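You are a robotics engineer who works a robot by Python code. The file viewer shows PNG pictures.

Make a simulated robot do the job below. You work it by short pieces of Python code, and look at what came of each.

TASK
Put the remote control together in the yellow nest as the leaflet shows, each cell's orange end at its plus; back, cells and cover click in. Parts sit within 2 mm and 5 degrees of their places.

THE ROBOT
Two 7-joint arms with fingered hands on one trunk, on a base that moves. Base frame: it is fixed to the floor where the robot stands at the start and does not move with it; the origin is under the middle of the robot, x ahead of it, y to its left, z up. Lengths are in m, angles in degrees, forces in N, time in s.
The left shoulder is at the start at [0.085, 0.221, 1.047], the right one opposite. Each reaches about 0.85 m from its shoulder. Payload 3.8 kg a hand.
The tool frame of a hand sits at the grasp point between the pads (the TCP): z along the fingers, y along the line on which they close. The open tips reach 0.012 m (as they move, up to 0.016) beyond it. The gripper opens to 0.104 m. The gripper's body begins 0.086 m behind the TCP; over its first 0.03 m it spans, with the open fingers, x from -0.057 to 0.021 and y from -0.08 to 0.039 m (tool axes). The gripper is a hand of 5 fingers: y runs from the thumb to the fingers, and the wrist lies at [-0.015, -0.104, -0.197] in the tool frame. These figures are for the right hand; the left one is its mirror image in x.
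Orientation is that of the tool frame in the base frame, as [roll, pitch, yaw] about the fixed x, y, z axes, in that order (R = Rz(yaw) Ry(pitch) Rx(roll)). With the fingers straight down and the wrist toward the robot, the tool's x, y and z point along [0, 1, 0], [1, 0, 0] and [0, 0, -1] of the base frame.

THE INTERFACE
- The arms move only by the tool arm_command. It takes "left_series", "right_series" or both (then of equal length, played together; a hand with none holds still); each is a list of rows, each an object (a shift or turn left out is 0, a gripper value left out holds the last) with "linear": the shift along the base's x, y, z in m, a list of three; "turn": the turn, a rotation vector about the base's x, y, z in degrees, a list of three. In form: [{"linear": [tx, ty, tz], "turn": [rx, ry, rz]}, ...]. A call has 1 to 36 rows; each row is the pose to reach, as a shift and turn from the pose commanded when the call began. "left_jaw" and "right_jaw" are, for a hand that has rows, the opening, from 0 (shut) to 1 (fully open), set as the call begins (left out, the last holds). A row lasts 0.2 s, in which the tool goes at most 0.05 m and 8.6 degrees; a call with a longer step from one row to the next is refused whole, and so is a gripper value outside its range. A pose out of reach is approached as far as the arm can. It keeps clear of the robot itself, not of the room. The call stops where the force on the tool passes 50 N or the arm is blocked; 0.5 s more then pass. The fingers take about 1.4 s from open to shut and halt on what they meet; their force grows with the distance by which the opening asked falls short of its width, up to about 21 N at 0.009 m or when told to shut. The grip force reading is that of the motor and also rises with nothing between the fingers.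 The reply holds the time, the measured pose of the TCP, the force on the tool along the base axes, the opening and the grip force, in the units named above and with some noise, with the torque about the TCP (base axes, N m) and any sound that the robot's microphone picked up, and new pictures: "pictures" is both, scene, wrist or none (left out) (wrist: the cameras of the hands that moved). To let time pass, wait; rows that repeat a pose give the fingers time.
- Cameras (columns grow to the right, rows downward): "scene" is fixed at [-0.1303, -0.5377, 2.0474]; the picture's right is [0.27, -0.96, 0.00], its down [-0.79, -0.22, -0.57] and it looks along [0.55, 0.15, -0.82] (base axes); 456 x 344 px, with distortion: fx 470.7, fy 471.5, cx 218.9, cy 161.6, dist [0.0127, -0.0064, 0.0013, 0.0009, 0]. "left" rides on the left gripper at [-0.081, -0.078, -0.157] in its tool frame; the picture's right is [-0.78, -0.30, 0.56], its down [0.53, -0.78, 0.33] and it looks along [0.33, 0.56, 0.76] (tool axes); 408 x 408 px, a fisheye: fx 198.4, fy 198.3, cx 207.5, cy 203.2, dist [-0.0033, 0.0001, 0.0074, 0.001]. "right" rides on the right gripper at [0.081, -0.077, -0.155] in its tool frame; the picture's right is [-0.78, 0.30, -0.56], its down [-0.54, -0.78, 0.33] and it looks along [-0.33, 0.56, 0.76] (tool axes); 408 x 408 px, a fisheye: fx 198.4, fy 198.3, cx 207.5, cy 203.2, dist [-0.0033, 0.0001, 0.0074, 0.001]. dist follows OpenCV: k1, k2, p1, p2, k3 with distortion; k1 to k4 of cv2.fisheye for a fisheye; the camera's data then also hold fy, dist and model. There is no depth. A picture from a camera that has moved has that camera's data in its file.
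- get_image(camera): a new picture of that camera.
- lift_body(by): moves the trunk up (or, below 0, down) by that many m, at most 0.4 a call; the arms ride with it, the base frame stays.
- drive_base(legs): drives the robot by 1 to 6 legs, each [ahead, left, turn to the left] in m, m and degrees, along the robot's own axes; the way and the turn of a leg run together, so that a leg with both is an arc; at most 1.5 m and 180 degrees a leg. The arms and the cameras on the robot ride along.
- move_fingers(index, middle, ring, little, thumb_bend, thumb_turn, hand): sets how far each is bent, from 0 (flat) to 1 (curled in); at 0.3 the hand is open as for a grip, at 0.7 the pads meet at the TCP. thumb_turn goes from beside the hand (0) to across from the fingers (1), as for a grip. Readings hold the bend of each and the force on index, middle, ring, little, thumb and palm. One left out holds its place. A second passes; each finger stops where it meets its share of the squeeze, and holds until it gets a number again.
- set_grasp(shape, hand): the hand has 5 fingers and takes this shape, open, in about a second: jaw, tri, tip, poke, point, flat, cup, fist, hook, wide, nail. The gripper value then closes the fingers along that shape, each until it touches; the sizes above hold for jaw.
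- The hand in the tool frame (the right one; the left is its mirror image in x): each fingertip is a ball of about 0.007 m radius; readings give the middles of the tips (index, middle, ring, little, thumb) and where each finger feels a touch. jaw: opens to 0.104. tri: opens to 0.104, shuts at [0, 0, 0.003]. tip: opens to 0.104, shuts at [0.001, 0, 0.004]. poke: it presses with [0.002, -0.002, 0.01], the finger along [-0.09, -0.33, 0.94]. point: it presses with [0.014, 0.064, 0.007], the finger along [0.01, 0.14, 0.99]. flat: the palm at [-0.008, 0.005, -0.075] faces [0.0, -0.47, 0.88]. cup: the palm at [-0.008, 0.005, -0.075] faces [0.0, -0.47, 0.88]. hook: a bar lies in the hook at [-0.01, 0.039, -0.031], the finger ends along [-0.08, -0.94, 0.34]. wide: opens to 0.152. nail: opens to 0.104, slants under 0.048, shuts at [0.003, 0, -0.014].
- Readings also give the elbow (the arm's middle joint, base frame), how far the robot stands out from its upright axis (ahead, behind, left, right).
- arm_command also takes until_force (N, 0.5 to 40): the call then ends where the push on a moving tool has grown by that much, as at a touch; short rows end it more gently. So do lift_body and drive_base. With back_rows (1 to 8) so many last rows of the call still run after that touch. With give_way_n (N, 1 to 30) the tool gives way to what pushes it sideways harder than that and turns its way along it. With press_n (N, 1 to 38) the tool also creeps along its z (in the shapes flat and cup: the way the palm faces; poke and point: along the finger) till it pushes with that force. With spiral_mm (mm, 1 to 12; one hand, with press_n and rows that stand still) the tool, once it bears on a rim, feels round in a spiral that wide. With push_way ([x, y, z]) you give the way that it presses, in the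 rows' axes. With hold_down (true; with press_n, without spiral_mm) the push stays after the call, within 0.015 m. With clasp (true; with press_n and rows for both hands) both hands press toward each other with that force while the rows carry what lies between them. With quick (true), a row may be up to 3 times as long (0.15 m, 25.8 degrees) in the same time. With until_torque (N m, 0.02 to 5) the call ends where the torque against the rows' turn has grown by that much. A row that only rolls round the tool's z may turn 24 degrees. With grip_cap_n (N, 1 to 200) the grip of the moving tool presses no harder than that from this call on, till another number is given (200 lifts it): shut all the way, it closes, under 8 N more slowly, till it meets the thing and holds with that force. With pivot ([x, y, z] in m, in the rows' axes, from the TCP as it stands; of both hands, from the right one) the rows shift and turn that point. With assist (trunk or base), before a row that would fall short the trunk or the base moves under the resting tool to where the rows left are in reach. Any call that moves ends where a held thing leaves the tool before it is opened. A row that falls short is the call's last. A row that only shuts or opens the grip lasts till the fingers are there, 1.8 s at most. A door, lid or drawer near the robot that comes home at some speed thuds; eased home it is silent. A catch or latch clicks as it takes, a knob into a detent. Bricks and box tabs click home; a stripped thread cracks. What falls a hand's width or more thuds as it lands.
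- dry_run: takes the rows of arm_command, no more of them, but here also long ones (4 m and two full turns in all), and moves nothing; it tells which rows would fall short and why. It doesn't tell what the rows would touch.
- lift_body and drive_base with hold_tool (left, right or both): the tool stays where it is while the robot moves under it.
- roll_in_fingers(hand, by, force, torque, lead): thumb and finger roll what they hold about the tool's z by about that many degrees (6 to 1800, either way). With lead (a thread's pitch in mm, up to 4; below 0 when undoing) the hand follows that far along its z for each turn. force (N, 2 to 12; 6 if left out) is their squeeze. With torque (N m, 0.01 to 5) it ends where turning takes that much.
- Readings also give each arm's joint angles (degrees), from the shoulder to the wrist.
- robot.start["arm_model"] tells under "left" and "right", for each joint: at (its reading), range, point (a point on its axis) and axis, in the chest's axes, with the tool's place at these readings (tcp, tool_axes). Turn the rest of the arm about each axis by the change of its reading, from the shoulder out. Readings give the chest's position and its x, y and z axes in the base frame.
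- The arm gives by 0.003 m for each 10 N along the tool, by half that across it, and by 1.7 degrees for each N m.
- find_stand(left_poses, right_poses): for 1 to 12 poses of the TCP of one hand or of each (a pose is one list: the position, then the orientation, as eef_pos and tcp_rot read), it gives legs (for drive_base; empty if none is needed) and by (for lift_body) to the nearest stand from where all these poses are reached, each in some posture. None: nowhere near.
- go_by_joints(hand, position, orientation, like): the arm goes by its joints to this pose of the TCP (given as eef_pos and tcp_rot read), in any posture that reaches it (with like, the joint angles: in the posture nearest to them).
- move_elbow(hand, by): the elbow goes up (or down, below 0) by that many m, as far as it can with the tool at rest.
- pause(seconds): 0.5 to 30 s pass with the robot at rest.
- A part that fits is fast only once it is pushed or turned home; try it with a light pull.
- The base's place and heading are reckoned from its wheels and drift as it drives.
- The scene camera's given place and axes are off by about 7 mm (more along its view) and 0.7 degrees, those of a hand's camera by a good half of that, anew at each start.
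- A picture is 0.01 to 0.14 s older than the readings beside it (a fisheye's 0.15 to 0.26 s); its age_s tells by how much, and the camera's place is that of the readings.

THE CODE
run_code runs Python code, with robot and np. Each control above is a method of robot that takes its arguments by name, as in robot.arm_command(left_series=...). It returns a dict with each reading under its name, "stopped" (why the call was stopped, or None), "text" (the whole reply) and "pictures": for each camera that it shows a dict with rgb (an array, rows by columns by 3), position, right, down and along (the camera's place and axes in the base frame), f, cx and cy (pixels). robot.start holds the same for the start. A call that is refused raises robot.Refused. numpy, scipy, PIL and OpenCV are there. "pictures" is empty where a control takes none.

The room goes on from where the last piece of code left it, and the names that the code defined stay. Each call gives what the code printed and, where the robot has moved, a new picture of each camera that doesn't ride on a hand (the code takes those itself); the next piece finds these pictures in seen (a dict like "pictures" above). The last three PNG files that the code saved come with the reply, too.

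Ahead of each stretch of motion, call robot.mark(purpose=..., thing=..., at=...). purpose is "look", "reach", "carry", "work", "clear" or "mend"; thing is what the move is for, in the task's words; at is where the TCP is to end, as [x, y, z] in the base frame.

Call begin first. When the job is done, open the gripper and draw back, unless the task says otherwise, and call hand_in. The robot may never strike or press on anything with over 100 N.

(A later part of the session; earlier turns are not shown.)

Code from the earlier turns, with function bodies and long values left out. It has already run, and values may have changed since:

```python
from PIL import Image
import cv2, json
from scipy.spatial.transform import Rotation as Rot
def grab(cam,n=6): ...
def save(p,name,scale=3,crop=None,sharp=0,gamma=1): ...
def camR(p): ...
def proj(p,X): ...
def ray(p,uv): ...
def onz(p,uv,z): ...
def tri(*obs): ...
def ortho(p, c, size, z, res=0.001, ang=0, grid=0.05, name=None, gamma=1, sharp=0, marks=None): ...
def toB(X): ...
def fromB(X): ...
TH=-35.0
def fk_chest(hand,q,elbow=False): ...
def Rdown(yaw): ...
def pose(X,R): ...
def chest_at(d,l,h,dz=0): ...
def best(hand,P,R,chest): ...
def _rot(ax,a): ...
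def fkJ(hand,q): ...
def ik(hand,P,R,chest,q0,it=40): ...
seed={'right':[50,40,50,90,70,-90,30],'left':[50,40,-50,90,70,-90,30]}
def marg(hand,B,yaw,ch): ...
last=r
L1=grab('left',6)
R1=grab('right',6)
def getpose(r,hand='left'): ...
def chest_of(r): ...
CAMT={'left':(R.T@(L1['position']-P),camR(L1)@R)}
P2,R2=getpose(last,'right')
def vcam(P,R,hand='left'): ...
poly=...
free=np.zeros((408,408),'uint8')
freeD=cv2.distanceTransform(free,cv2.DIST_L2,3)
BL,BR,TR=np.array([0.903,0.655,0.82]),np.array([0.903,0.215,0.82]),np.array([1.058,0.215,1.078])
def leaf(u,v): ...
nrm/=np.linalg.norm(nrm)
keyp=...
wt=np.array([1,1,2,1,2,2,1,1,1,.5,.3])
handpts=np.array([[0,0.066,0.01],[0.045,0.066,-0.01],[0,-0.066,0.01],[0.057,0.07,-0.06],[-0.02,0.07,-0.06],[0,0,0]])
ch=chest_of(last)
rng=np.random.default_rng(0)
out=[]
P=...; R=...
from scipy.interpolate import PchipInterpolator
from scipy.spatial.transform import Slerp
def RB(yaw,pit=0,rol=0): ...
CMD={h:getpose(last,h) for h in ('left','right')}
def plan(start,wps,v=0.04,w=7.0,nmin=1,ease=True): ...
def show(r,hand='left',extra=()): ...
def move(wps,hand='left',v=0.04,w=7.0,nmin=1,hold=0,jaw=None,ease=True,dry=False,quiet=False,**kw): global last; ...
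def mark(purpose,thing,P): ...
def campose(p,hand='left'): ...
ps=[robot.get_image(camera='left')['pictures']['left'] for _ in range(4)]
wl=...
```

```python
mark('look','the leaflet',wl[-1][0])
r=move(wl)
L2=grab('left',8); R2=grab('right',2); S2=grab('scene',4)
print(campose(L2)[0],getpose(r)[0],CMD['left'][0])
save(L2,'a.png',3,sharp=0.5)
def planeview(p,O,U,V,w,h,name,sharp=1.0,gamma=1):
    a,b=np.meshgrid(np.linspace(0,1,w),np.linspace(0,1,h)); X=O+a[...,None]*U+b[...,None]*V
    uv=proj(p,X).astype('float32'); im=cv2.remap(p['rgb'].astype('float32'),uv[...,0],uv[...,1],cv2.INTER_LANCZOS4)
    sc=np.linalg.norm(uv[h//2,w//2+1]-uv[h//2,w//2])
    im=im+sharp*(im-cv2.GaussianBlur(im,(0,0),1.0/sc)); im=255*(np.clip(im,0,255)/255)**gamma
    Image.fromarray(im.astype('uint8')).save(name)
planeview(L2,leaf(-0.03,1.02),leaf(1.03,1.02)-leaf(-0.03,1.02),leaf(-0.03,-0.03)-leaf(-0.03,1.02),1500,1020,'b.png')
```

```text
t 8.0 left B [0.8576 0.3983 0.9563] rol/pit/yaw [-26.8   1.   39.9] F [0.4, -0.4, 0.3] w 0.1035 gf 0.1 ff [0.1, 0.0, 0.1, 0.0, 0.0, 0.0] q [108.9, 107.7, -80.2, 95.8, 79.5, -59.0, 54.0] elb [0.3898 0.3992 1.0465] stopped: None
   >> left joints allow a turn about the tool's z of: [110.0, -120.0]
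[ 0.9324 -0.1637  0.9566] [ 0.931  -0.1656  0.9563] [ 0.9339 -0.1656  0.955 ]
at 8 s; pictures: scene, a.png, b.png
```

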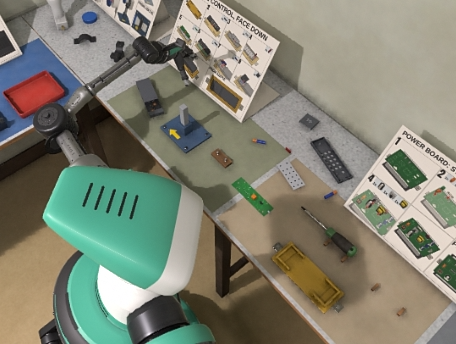

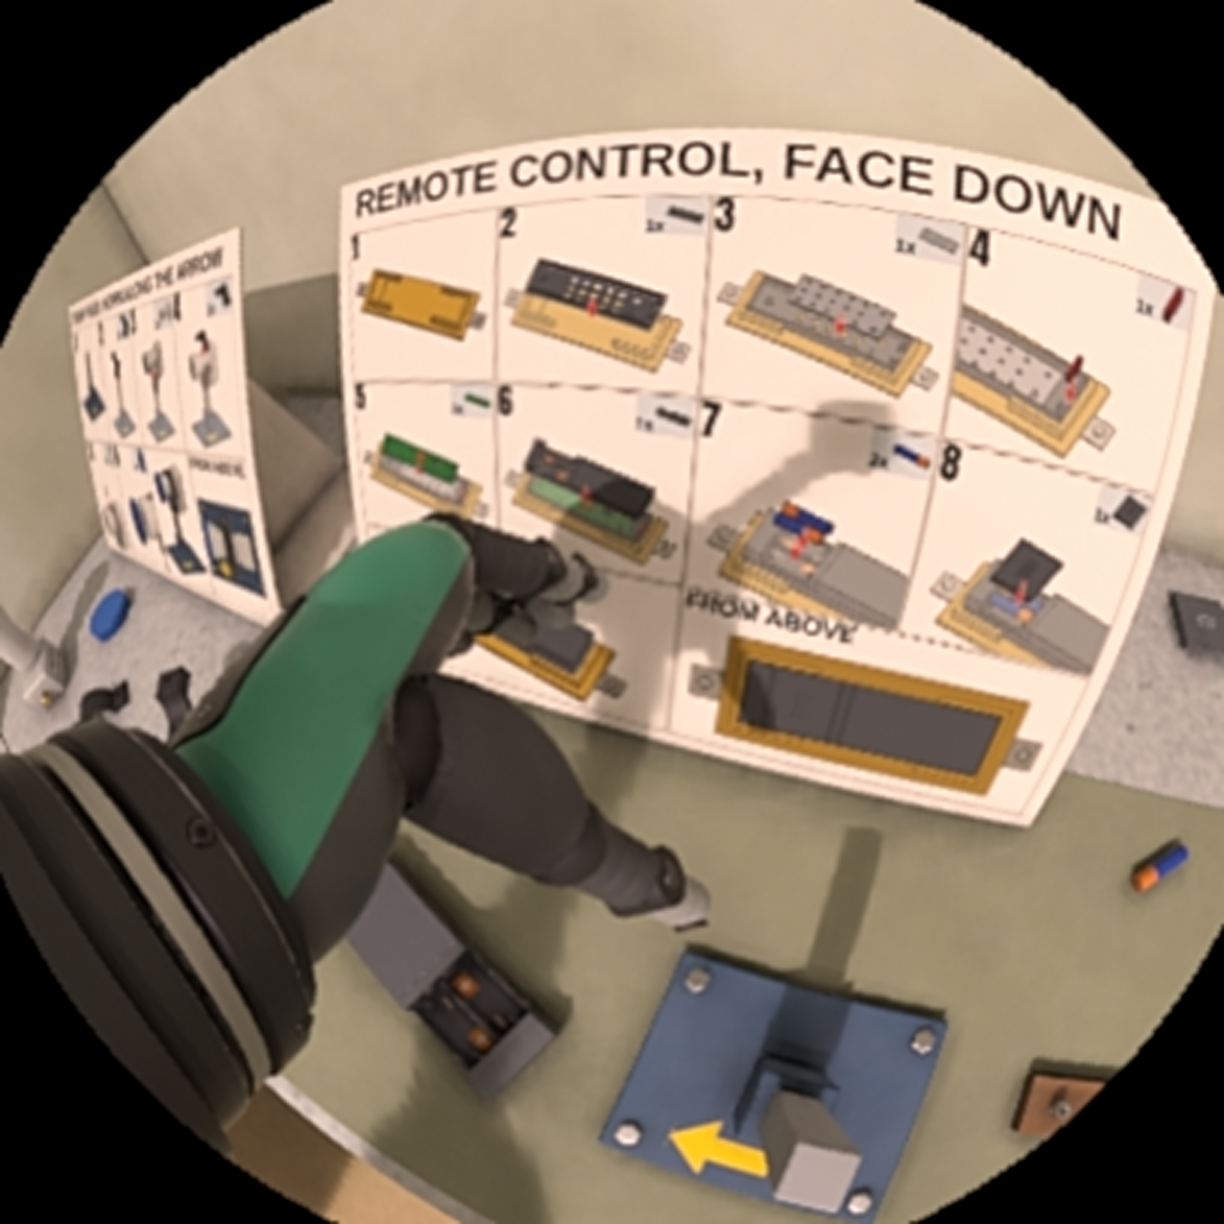

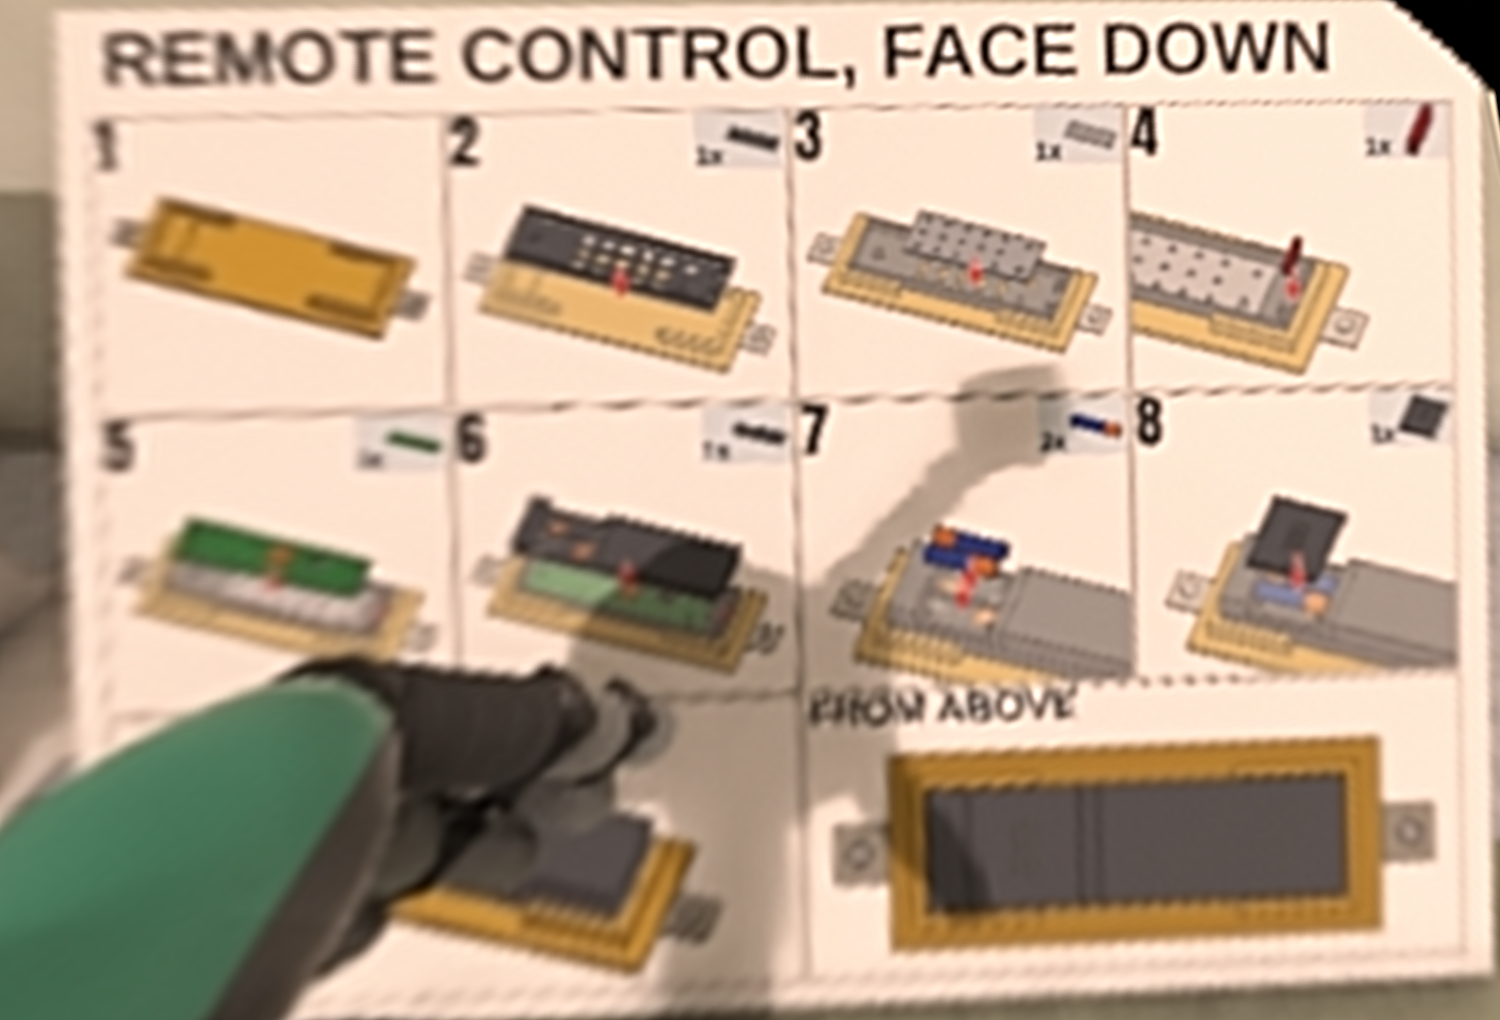

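```python
def lv(u0,u1,v0,v1,name,w=1400,**k): planeview(L2,leaf(u0,v1),leaf(u1,v1)-leaf(u0,v1),leaf(u0,v0)-leaf(u0,v1),w,int(w*(v1-v0)*0.3/((u1-u0)*0.44)),name,**k)
lv(0.28,1.0,0.6,0.93,'a.png',1600,gamma=1.0,sharp=0.7)
lv(0.28,1.0,0.0,0.6,'b.png',1600,gamma=0.8,sharp=0.7)
save(L2,'c.png',12,(110,285,200,375),sharp=0.7,gamma=0.65)
```

```text
at 8 s; pictures: a.png, b.png, c.png
```

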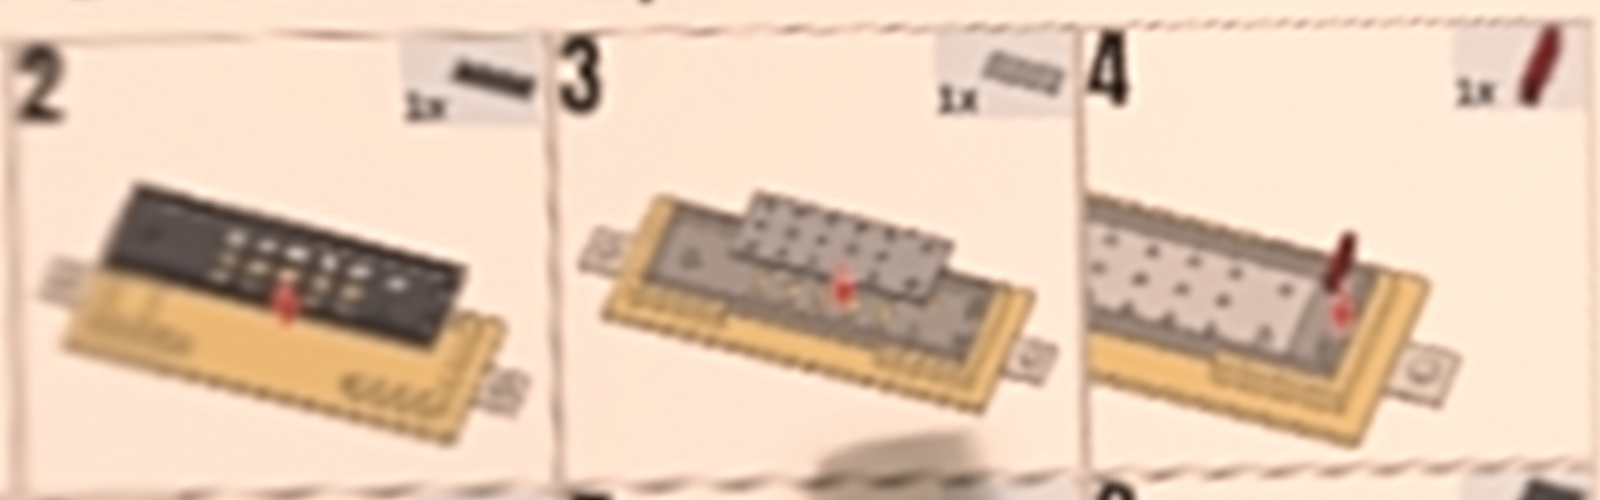

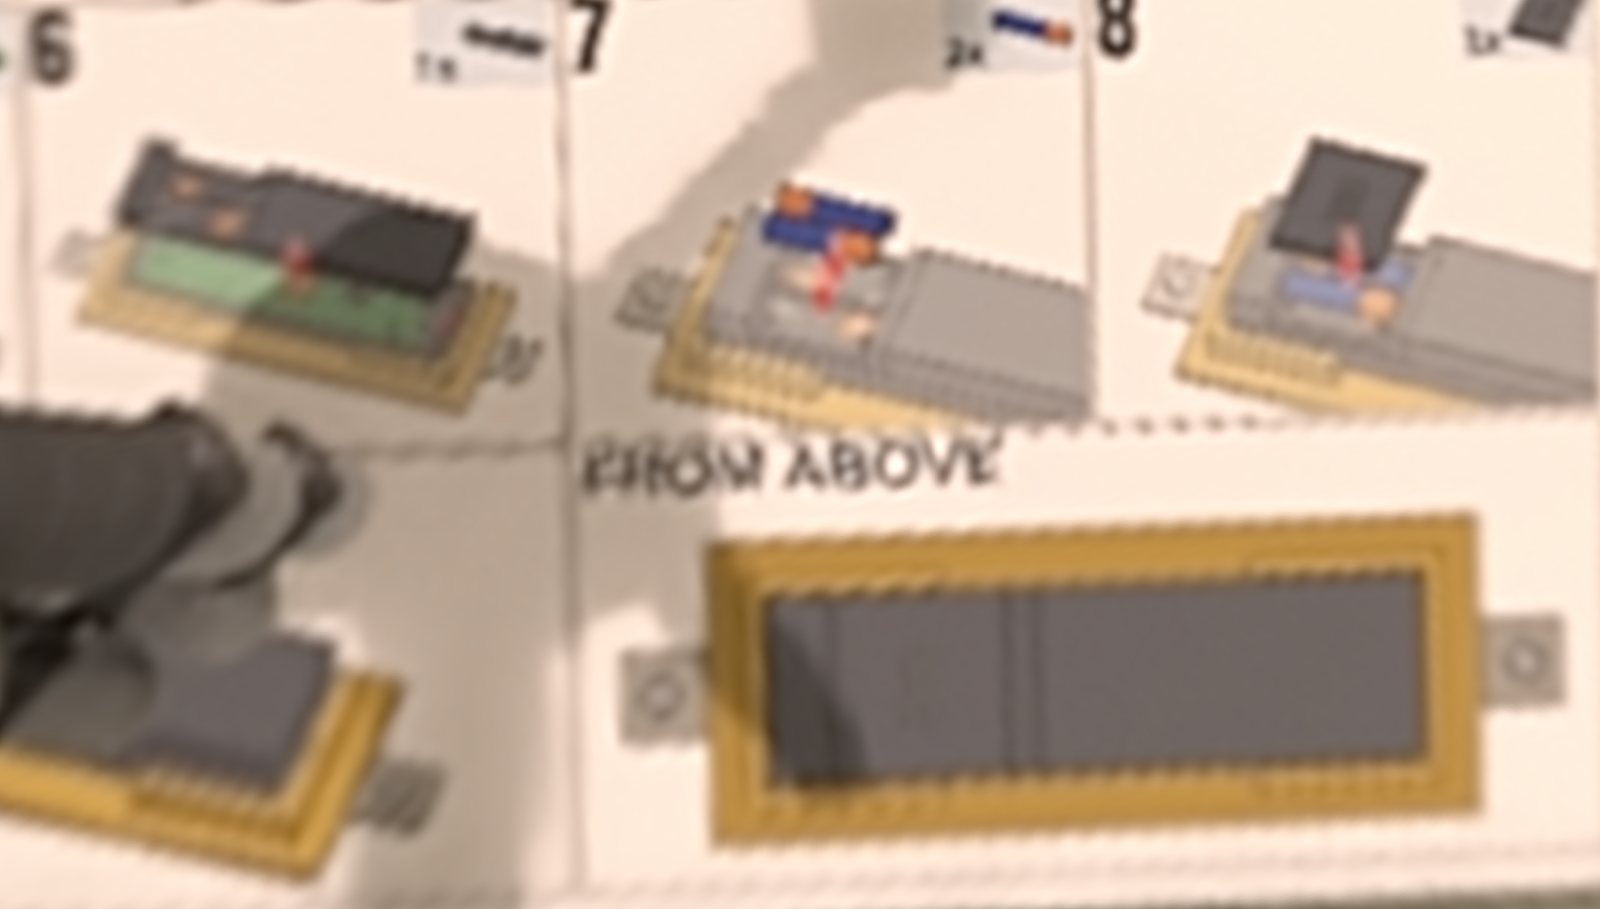

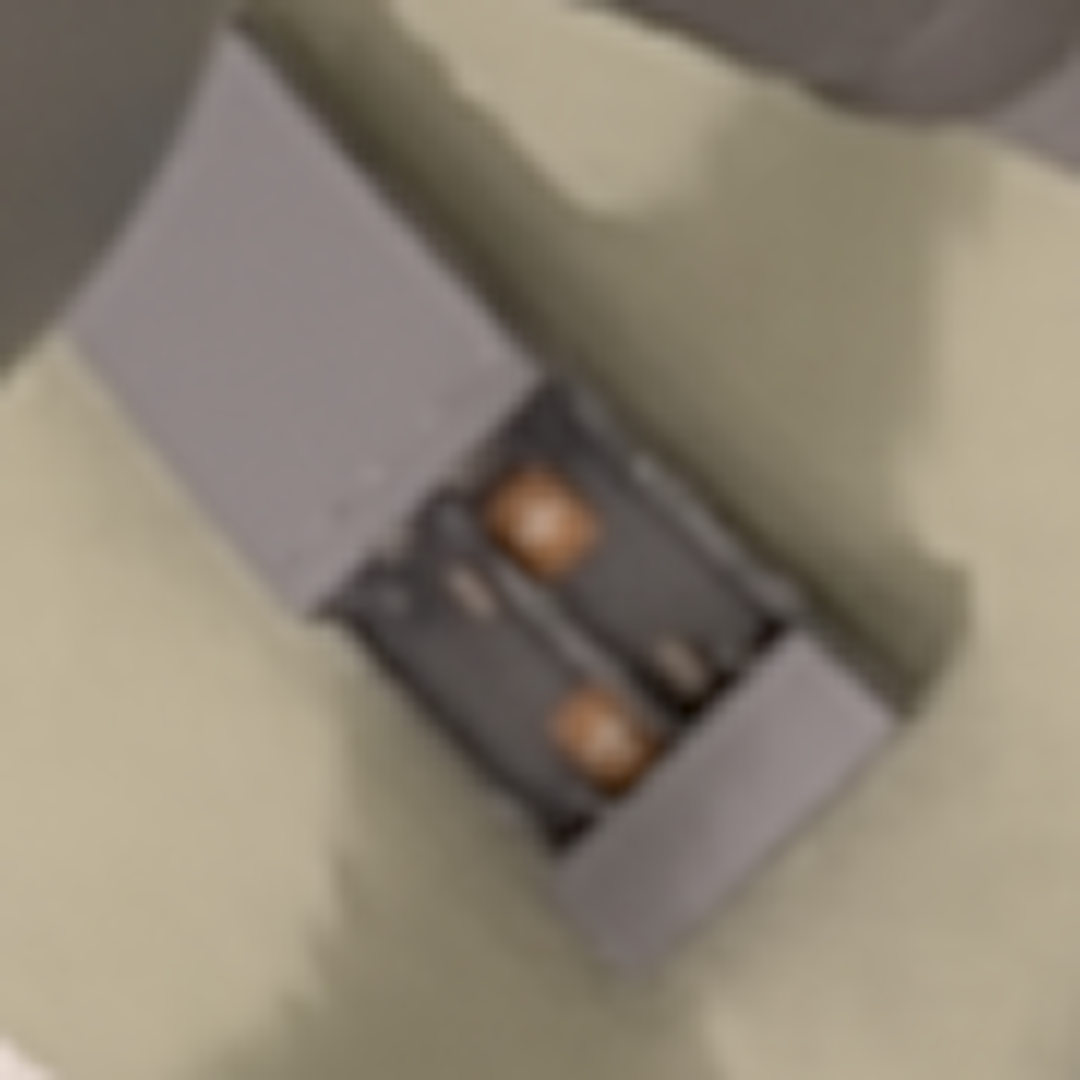

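```python
g=robot.get_image(camera='left'); print(g['text'],g['taken'],g['pictures']['left']['position'],L2['position'])
CMD['left']=campose(L2)
w1=[(fromB((0.86,0.32,1.0)),RB(28,0,-20)),(fromB((0.90,0.17,0.99)),RB(5,0,-6)),(fromB((0.985,0.09,0.925)),RB(-12))]
move(w1,dry=True)
p=vcam(*w1[-1])
for k,B in dict(shell=(1.028,-0.074),s1=(1.05,0.01),s2=(1.0,-0.155),cover=(1.087,0.078),mat=(0.89,-0.04),red=(0.947,0.034),c1=(0.8975,0.122),c2=(0.928,-0.166),board=(0.74,-0.02)).items():
    uv=proj(p,fromB((*B,0.825))); print(k,uv,freeD[int(np.clip(uv[1],0,407)),int(np.clip(uv[0],0,407))])
```

```text
taken  [ 0.8516 -0.1724  1.1318] [ 0.8516 -0.1724  1.1318]
12 every row is in reach
left fingertips at the last pose, as now bent (base frame): [[0.895, -0.54, 0.921], [0.908, -0.529, 0.919], [0.921, -0.519, 0.923], [0.93, -0.506, 0.942], [0.819, -0.451, 0.922]]
shell [311.0074 154.2523] 91.680115
s1 [262.996  184.0552] 60.36161
s2 [355.9849 130.0108] 49.660034
cover [219.128  199.3658] 15.5679
mat [367.1997 237.5645] 38.200012
red [296.3077 246.0553] 75.276436
c1 [264.7424 317.0623] 27.730099
c2 [398.2743 152.249 ] 8.595
board [425.8199 339.2103] 0.0
at 8 s; pictures: scene
```

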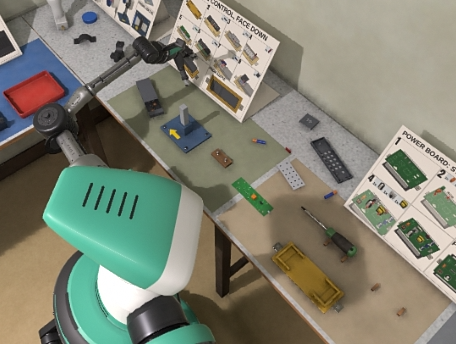

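```python
w1=[(fromB((0.855,0.32,1.0)),RB(28,0,-20)),(fromB((0.89,0.14,0.985)),RB(5,0,-6)),(fromB((0.985,0.08,0.925)),RB(-12))]
mark('reach','front shell',fromB((1.028,-0.08,0.83)))
r=move(w1)
L3=grab('left',8)
print(campose(L3)[0],getpose(r)[0],CMD['left'][0])
save(L3,'a.png',3,sharp=0.5)
ortho(L3,fromB((0.98,-0.02)),(0.4,0.32),0.82,0.0003,ang=TH,grid=0.02,name='b.png',gamma=0.8,sharp=0.5);
```

```text
t 11.0 left B [0.9863 0.0775 0.9223] rol/pit/yaw [ -0.3  -0.1 -11.7] F [0.5, 0.4, 0.1] w 0.1035 gf 0.1 ff [0.0, 0.0, 0.0, 0.1, 0.0, 0.0] q [107.2, 57.4, -80.4, 77.8, 73.6, -67.5, 25.7] elb [0.6092 0.2786 1.0586] stopped: None
   >> left joints allow a turn about the tool's z of: [70.0, -100.0]
[ 0.8508 -0.5021  0.924 ] [ 0.8524 -0.5022  0.9223] [ 0.8528 -0.4994  0.925 ]
at 11 s; pictures: scene, a.png, b.png
```

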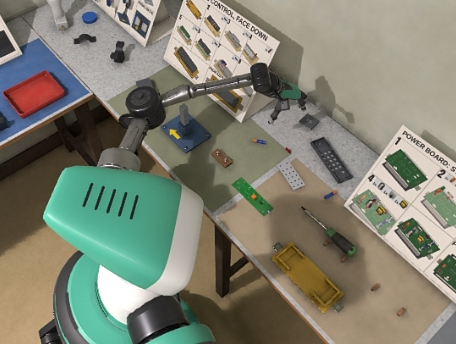

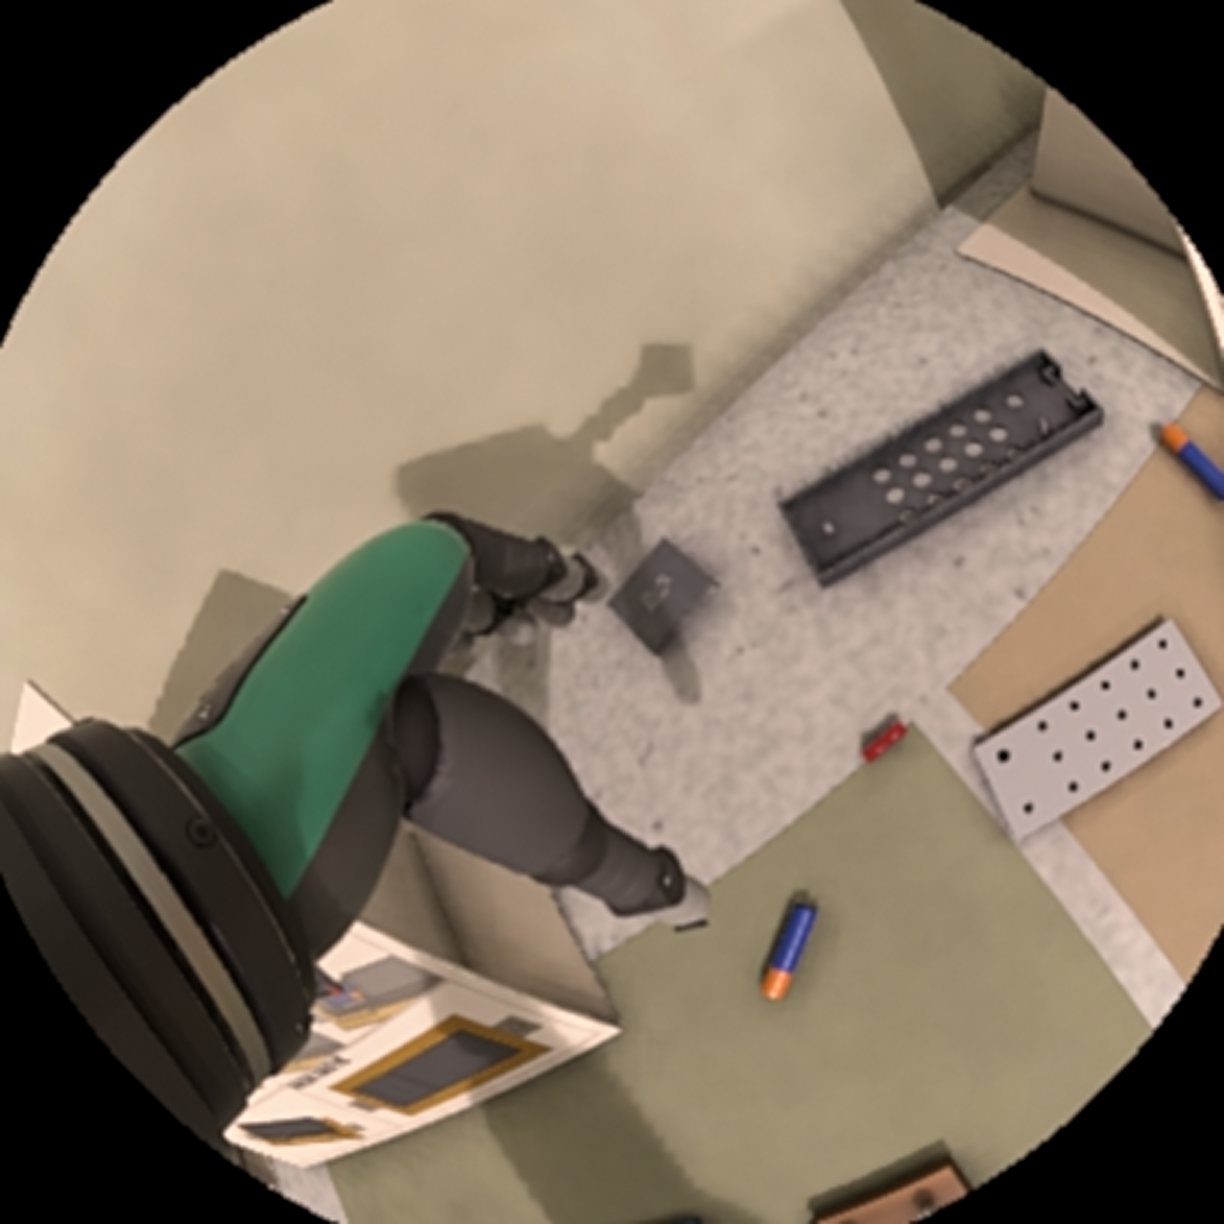

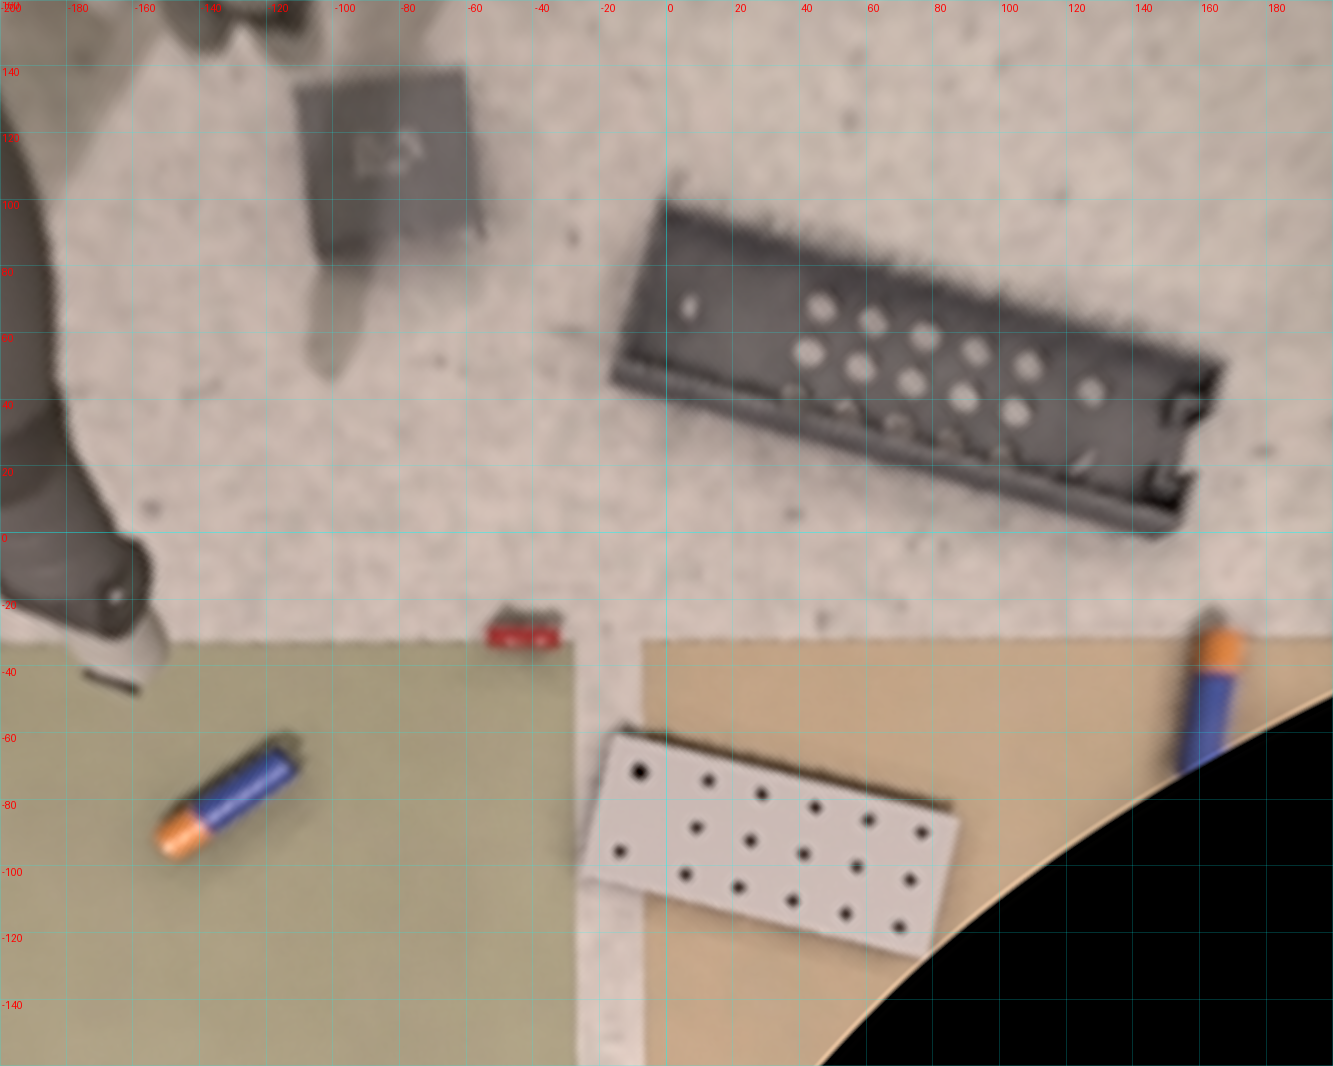

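```python
for i in range(4):
    r=robot.pause(seconds=0.5); p=robot.get_image(camera='left')['pictures']['left']
    cp=campose(p); print(r['time'],r['left_eef_pos'],r['left_tcp_rot'],cp[0],Rot.from_matrix(cp[1]).as_euler('xyz',True),r['left_joint angles'],r['chest position'],r['robot x, y, heading'])
save(L3,'a.png',11,(252,108,378,203),sharp=0.8,gamma=0.6)
save(L3,'b.png',14,(190,165,320,265),sharp=0.8,gamma=0.8)
```

```text
11.5 [0.8526, -0.5026, 0.9218] [-179.9, 0.3, 43.3] [ 0.8517 -0.502   0.9227] [-179.9223    0.2542   43.3605] [107.2, 57.4, -80.3, 77.8, 73.5, -67.4, 25.8] [0.1707, -0.2396, 1.0569] [0.1408, -0.2028, -50.2]
12.0 [0.8526, -0.5026, 0.9218] [-179.9, 0.3, 43.3] [ 0.8516 -0.5019  0.9228] [-179.9273    0.2583   43.3609] [107.2, 57.4, -80.3, 77.8, 73.5, -67.4, 25.8] [0.1707, -0.2397, 1.0569] [0.1408, -0.2028, -50.2]
12.5 [0.8526, -0.5025, 0.9218] [-179.9, 0.3, 43.3] [ 0.8517 -0.5019  0.9228] [-179.9224    0.2556   43.3693] [107.2, 57.4, -80.3, 77.8, 73.5, -67.4, 25.8] [0.1707, -0.2397, 1.0569] [0.1408, -0.2028, -50.2]
13.0 [0.8526, -0.5025, 0.9218] [-179.9, 0.3, 43.3] [ 0.8517 -0.5019  0.9228] [-179.9262    0.2586   43.3675] [107.2, 57.4, -80.3, 77.8, 73.5, -67.4, 25.8] [0.1707, -0.2397, 1.0569] [0.1408, -0.2028, -50.2]
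at 13 s; pictures: scene, a.png, b.png
```

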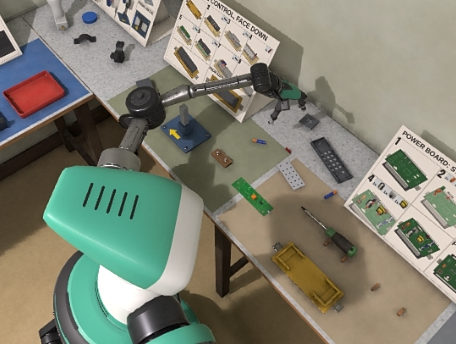

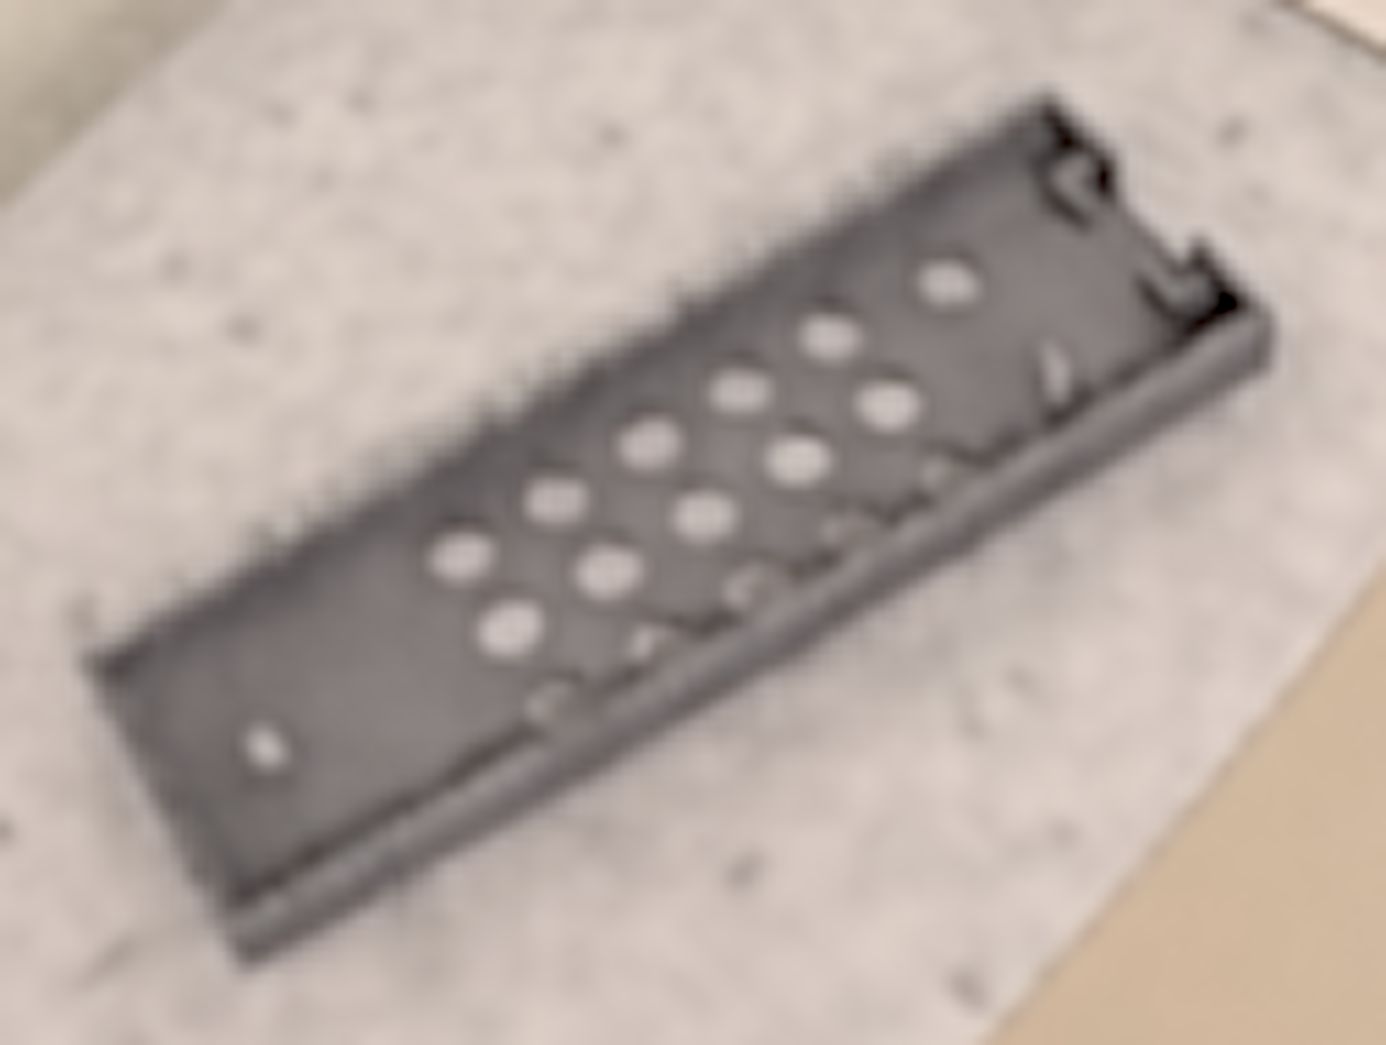

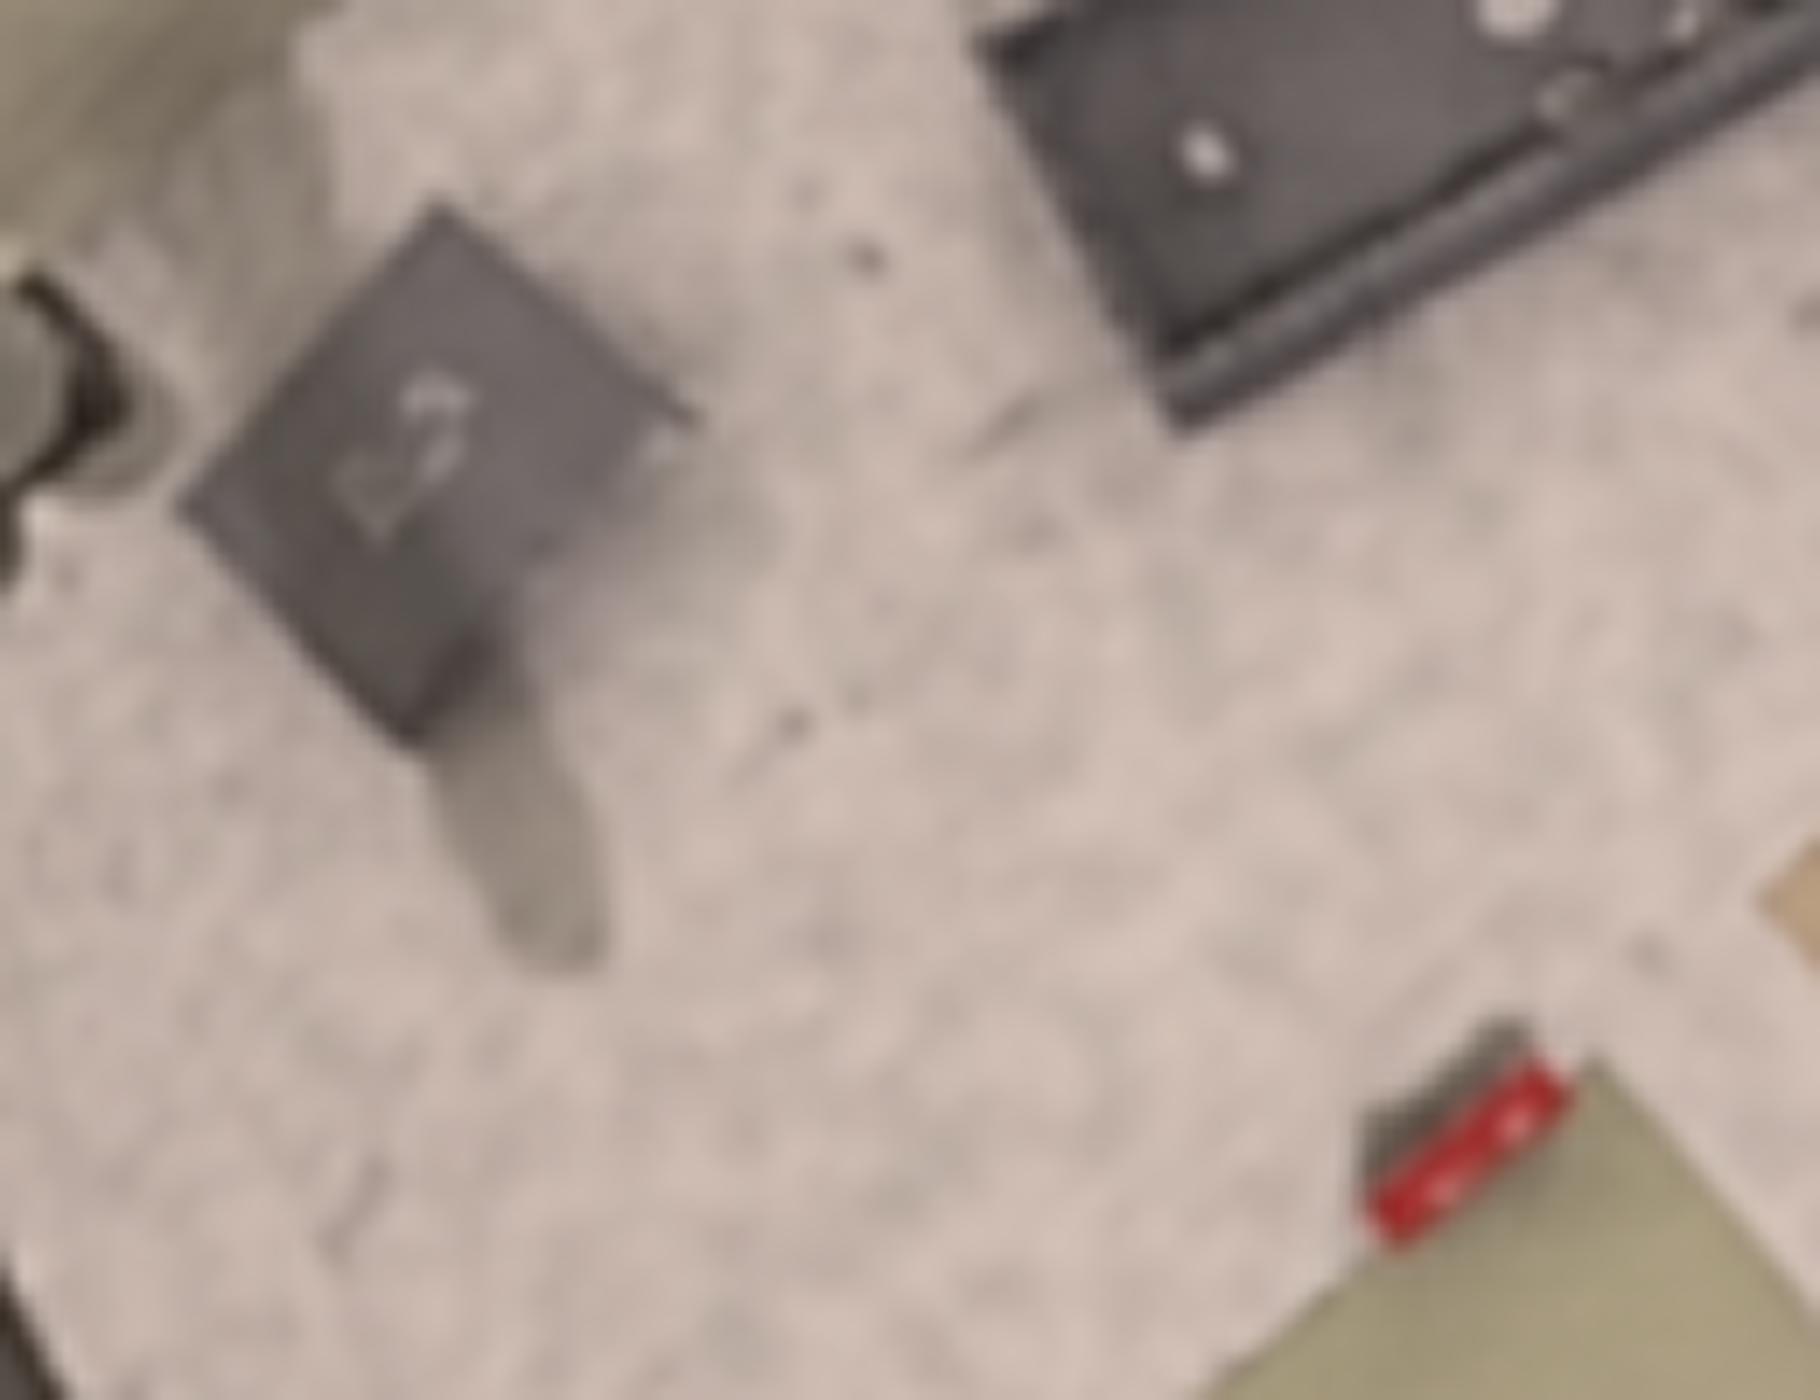

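```python
L3=grab('left',8); last=r
c0=fromB((0.9,0.05))
ims=[ortho(p,c0,(0.7,0.6),0.82,0.001,ang=TH,grid=0.05,gamma=0.8) for p in (L3,L2,L1,S2)]
W=Image.new('RGB',(1400,1200))
for i,im in enumerate(ims): W.paste(im,((i%2)*700,(i//2)*600))
W.save('a.png')
```

```text
at 13 s; pictures: a.png
```

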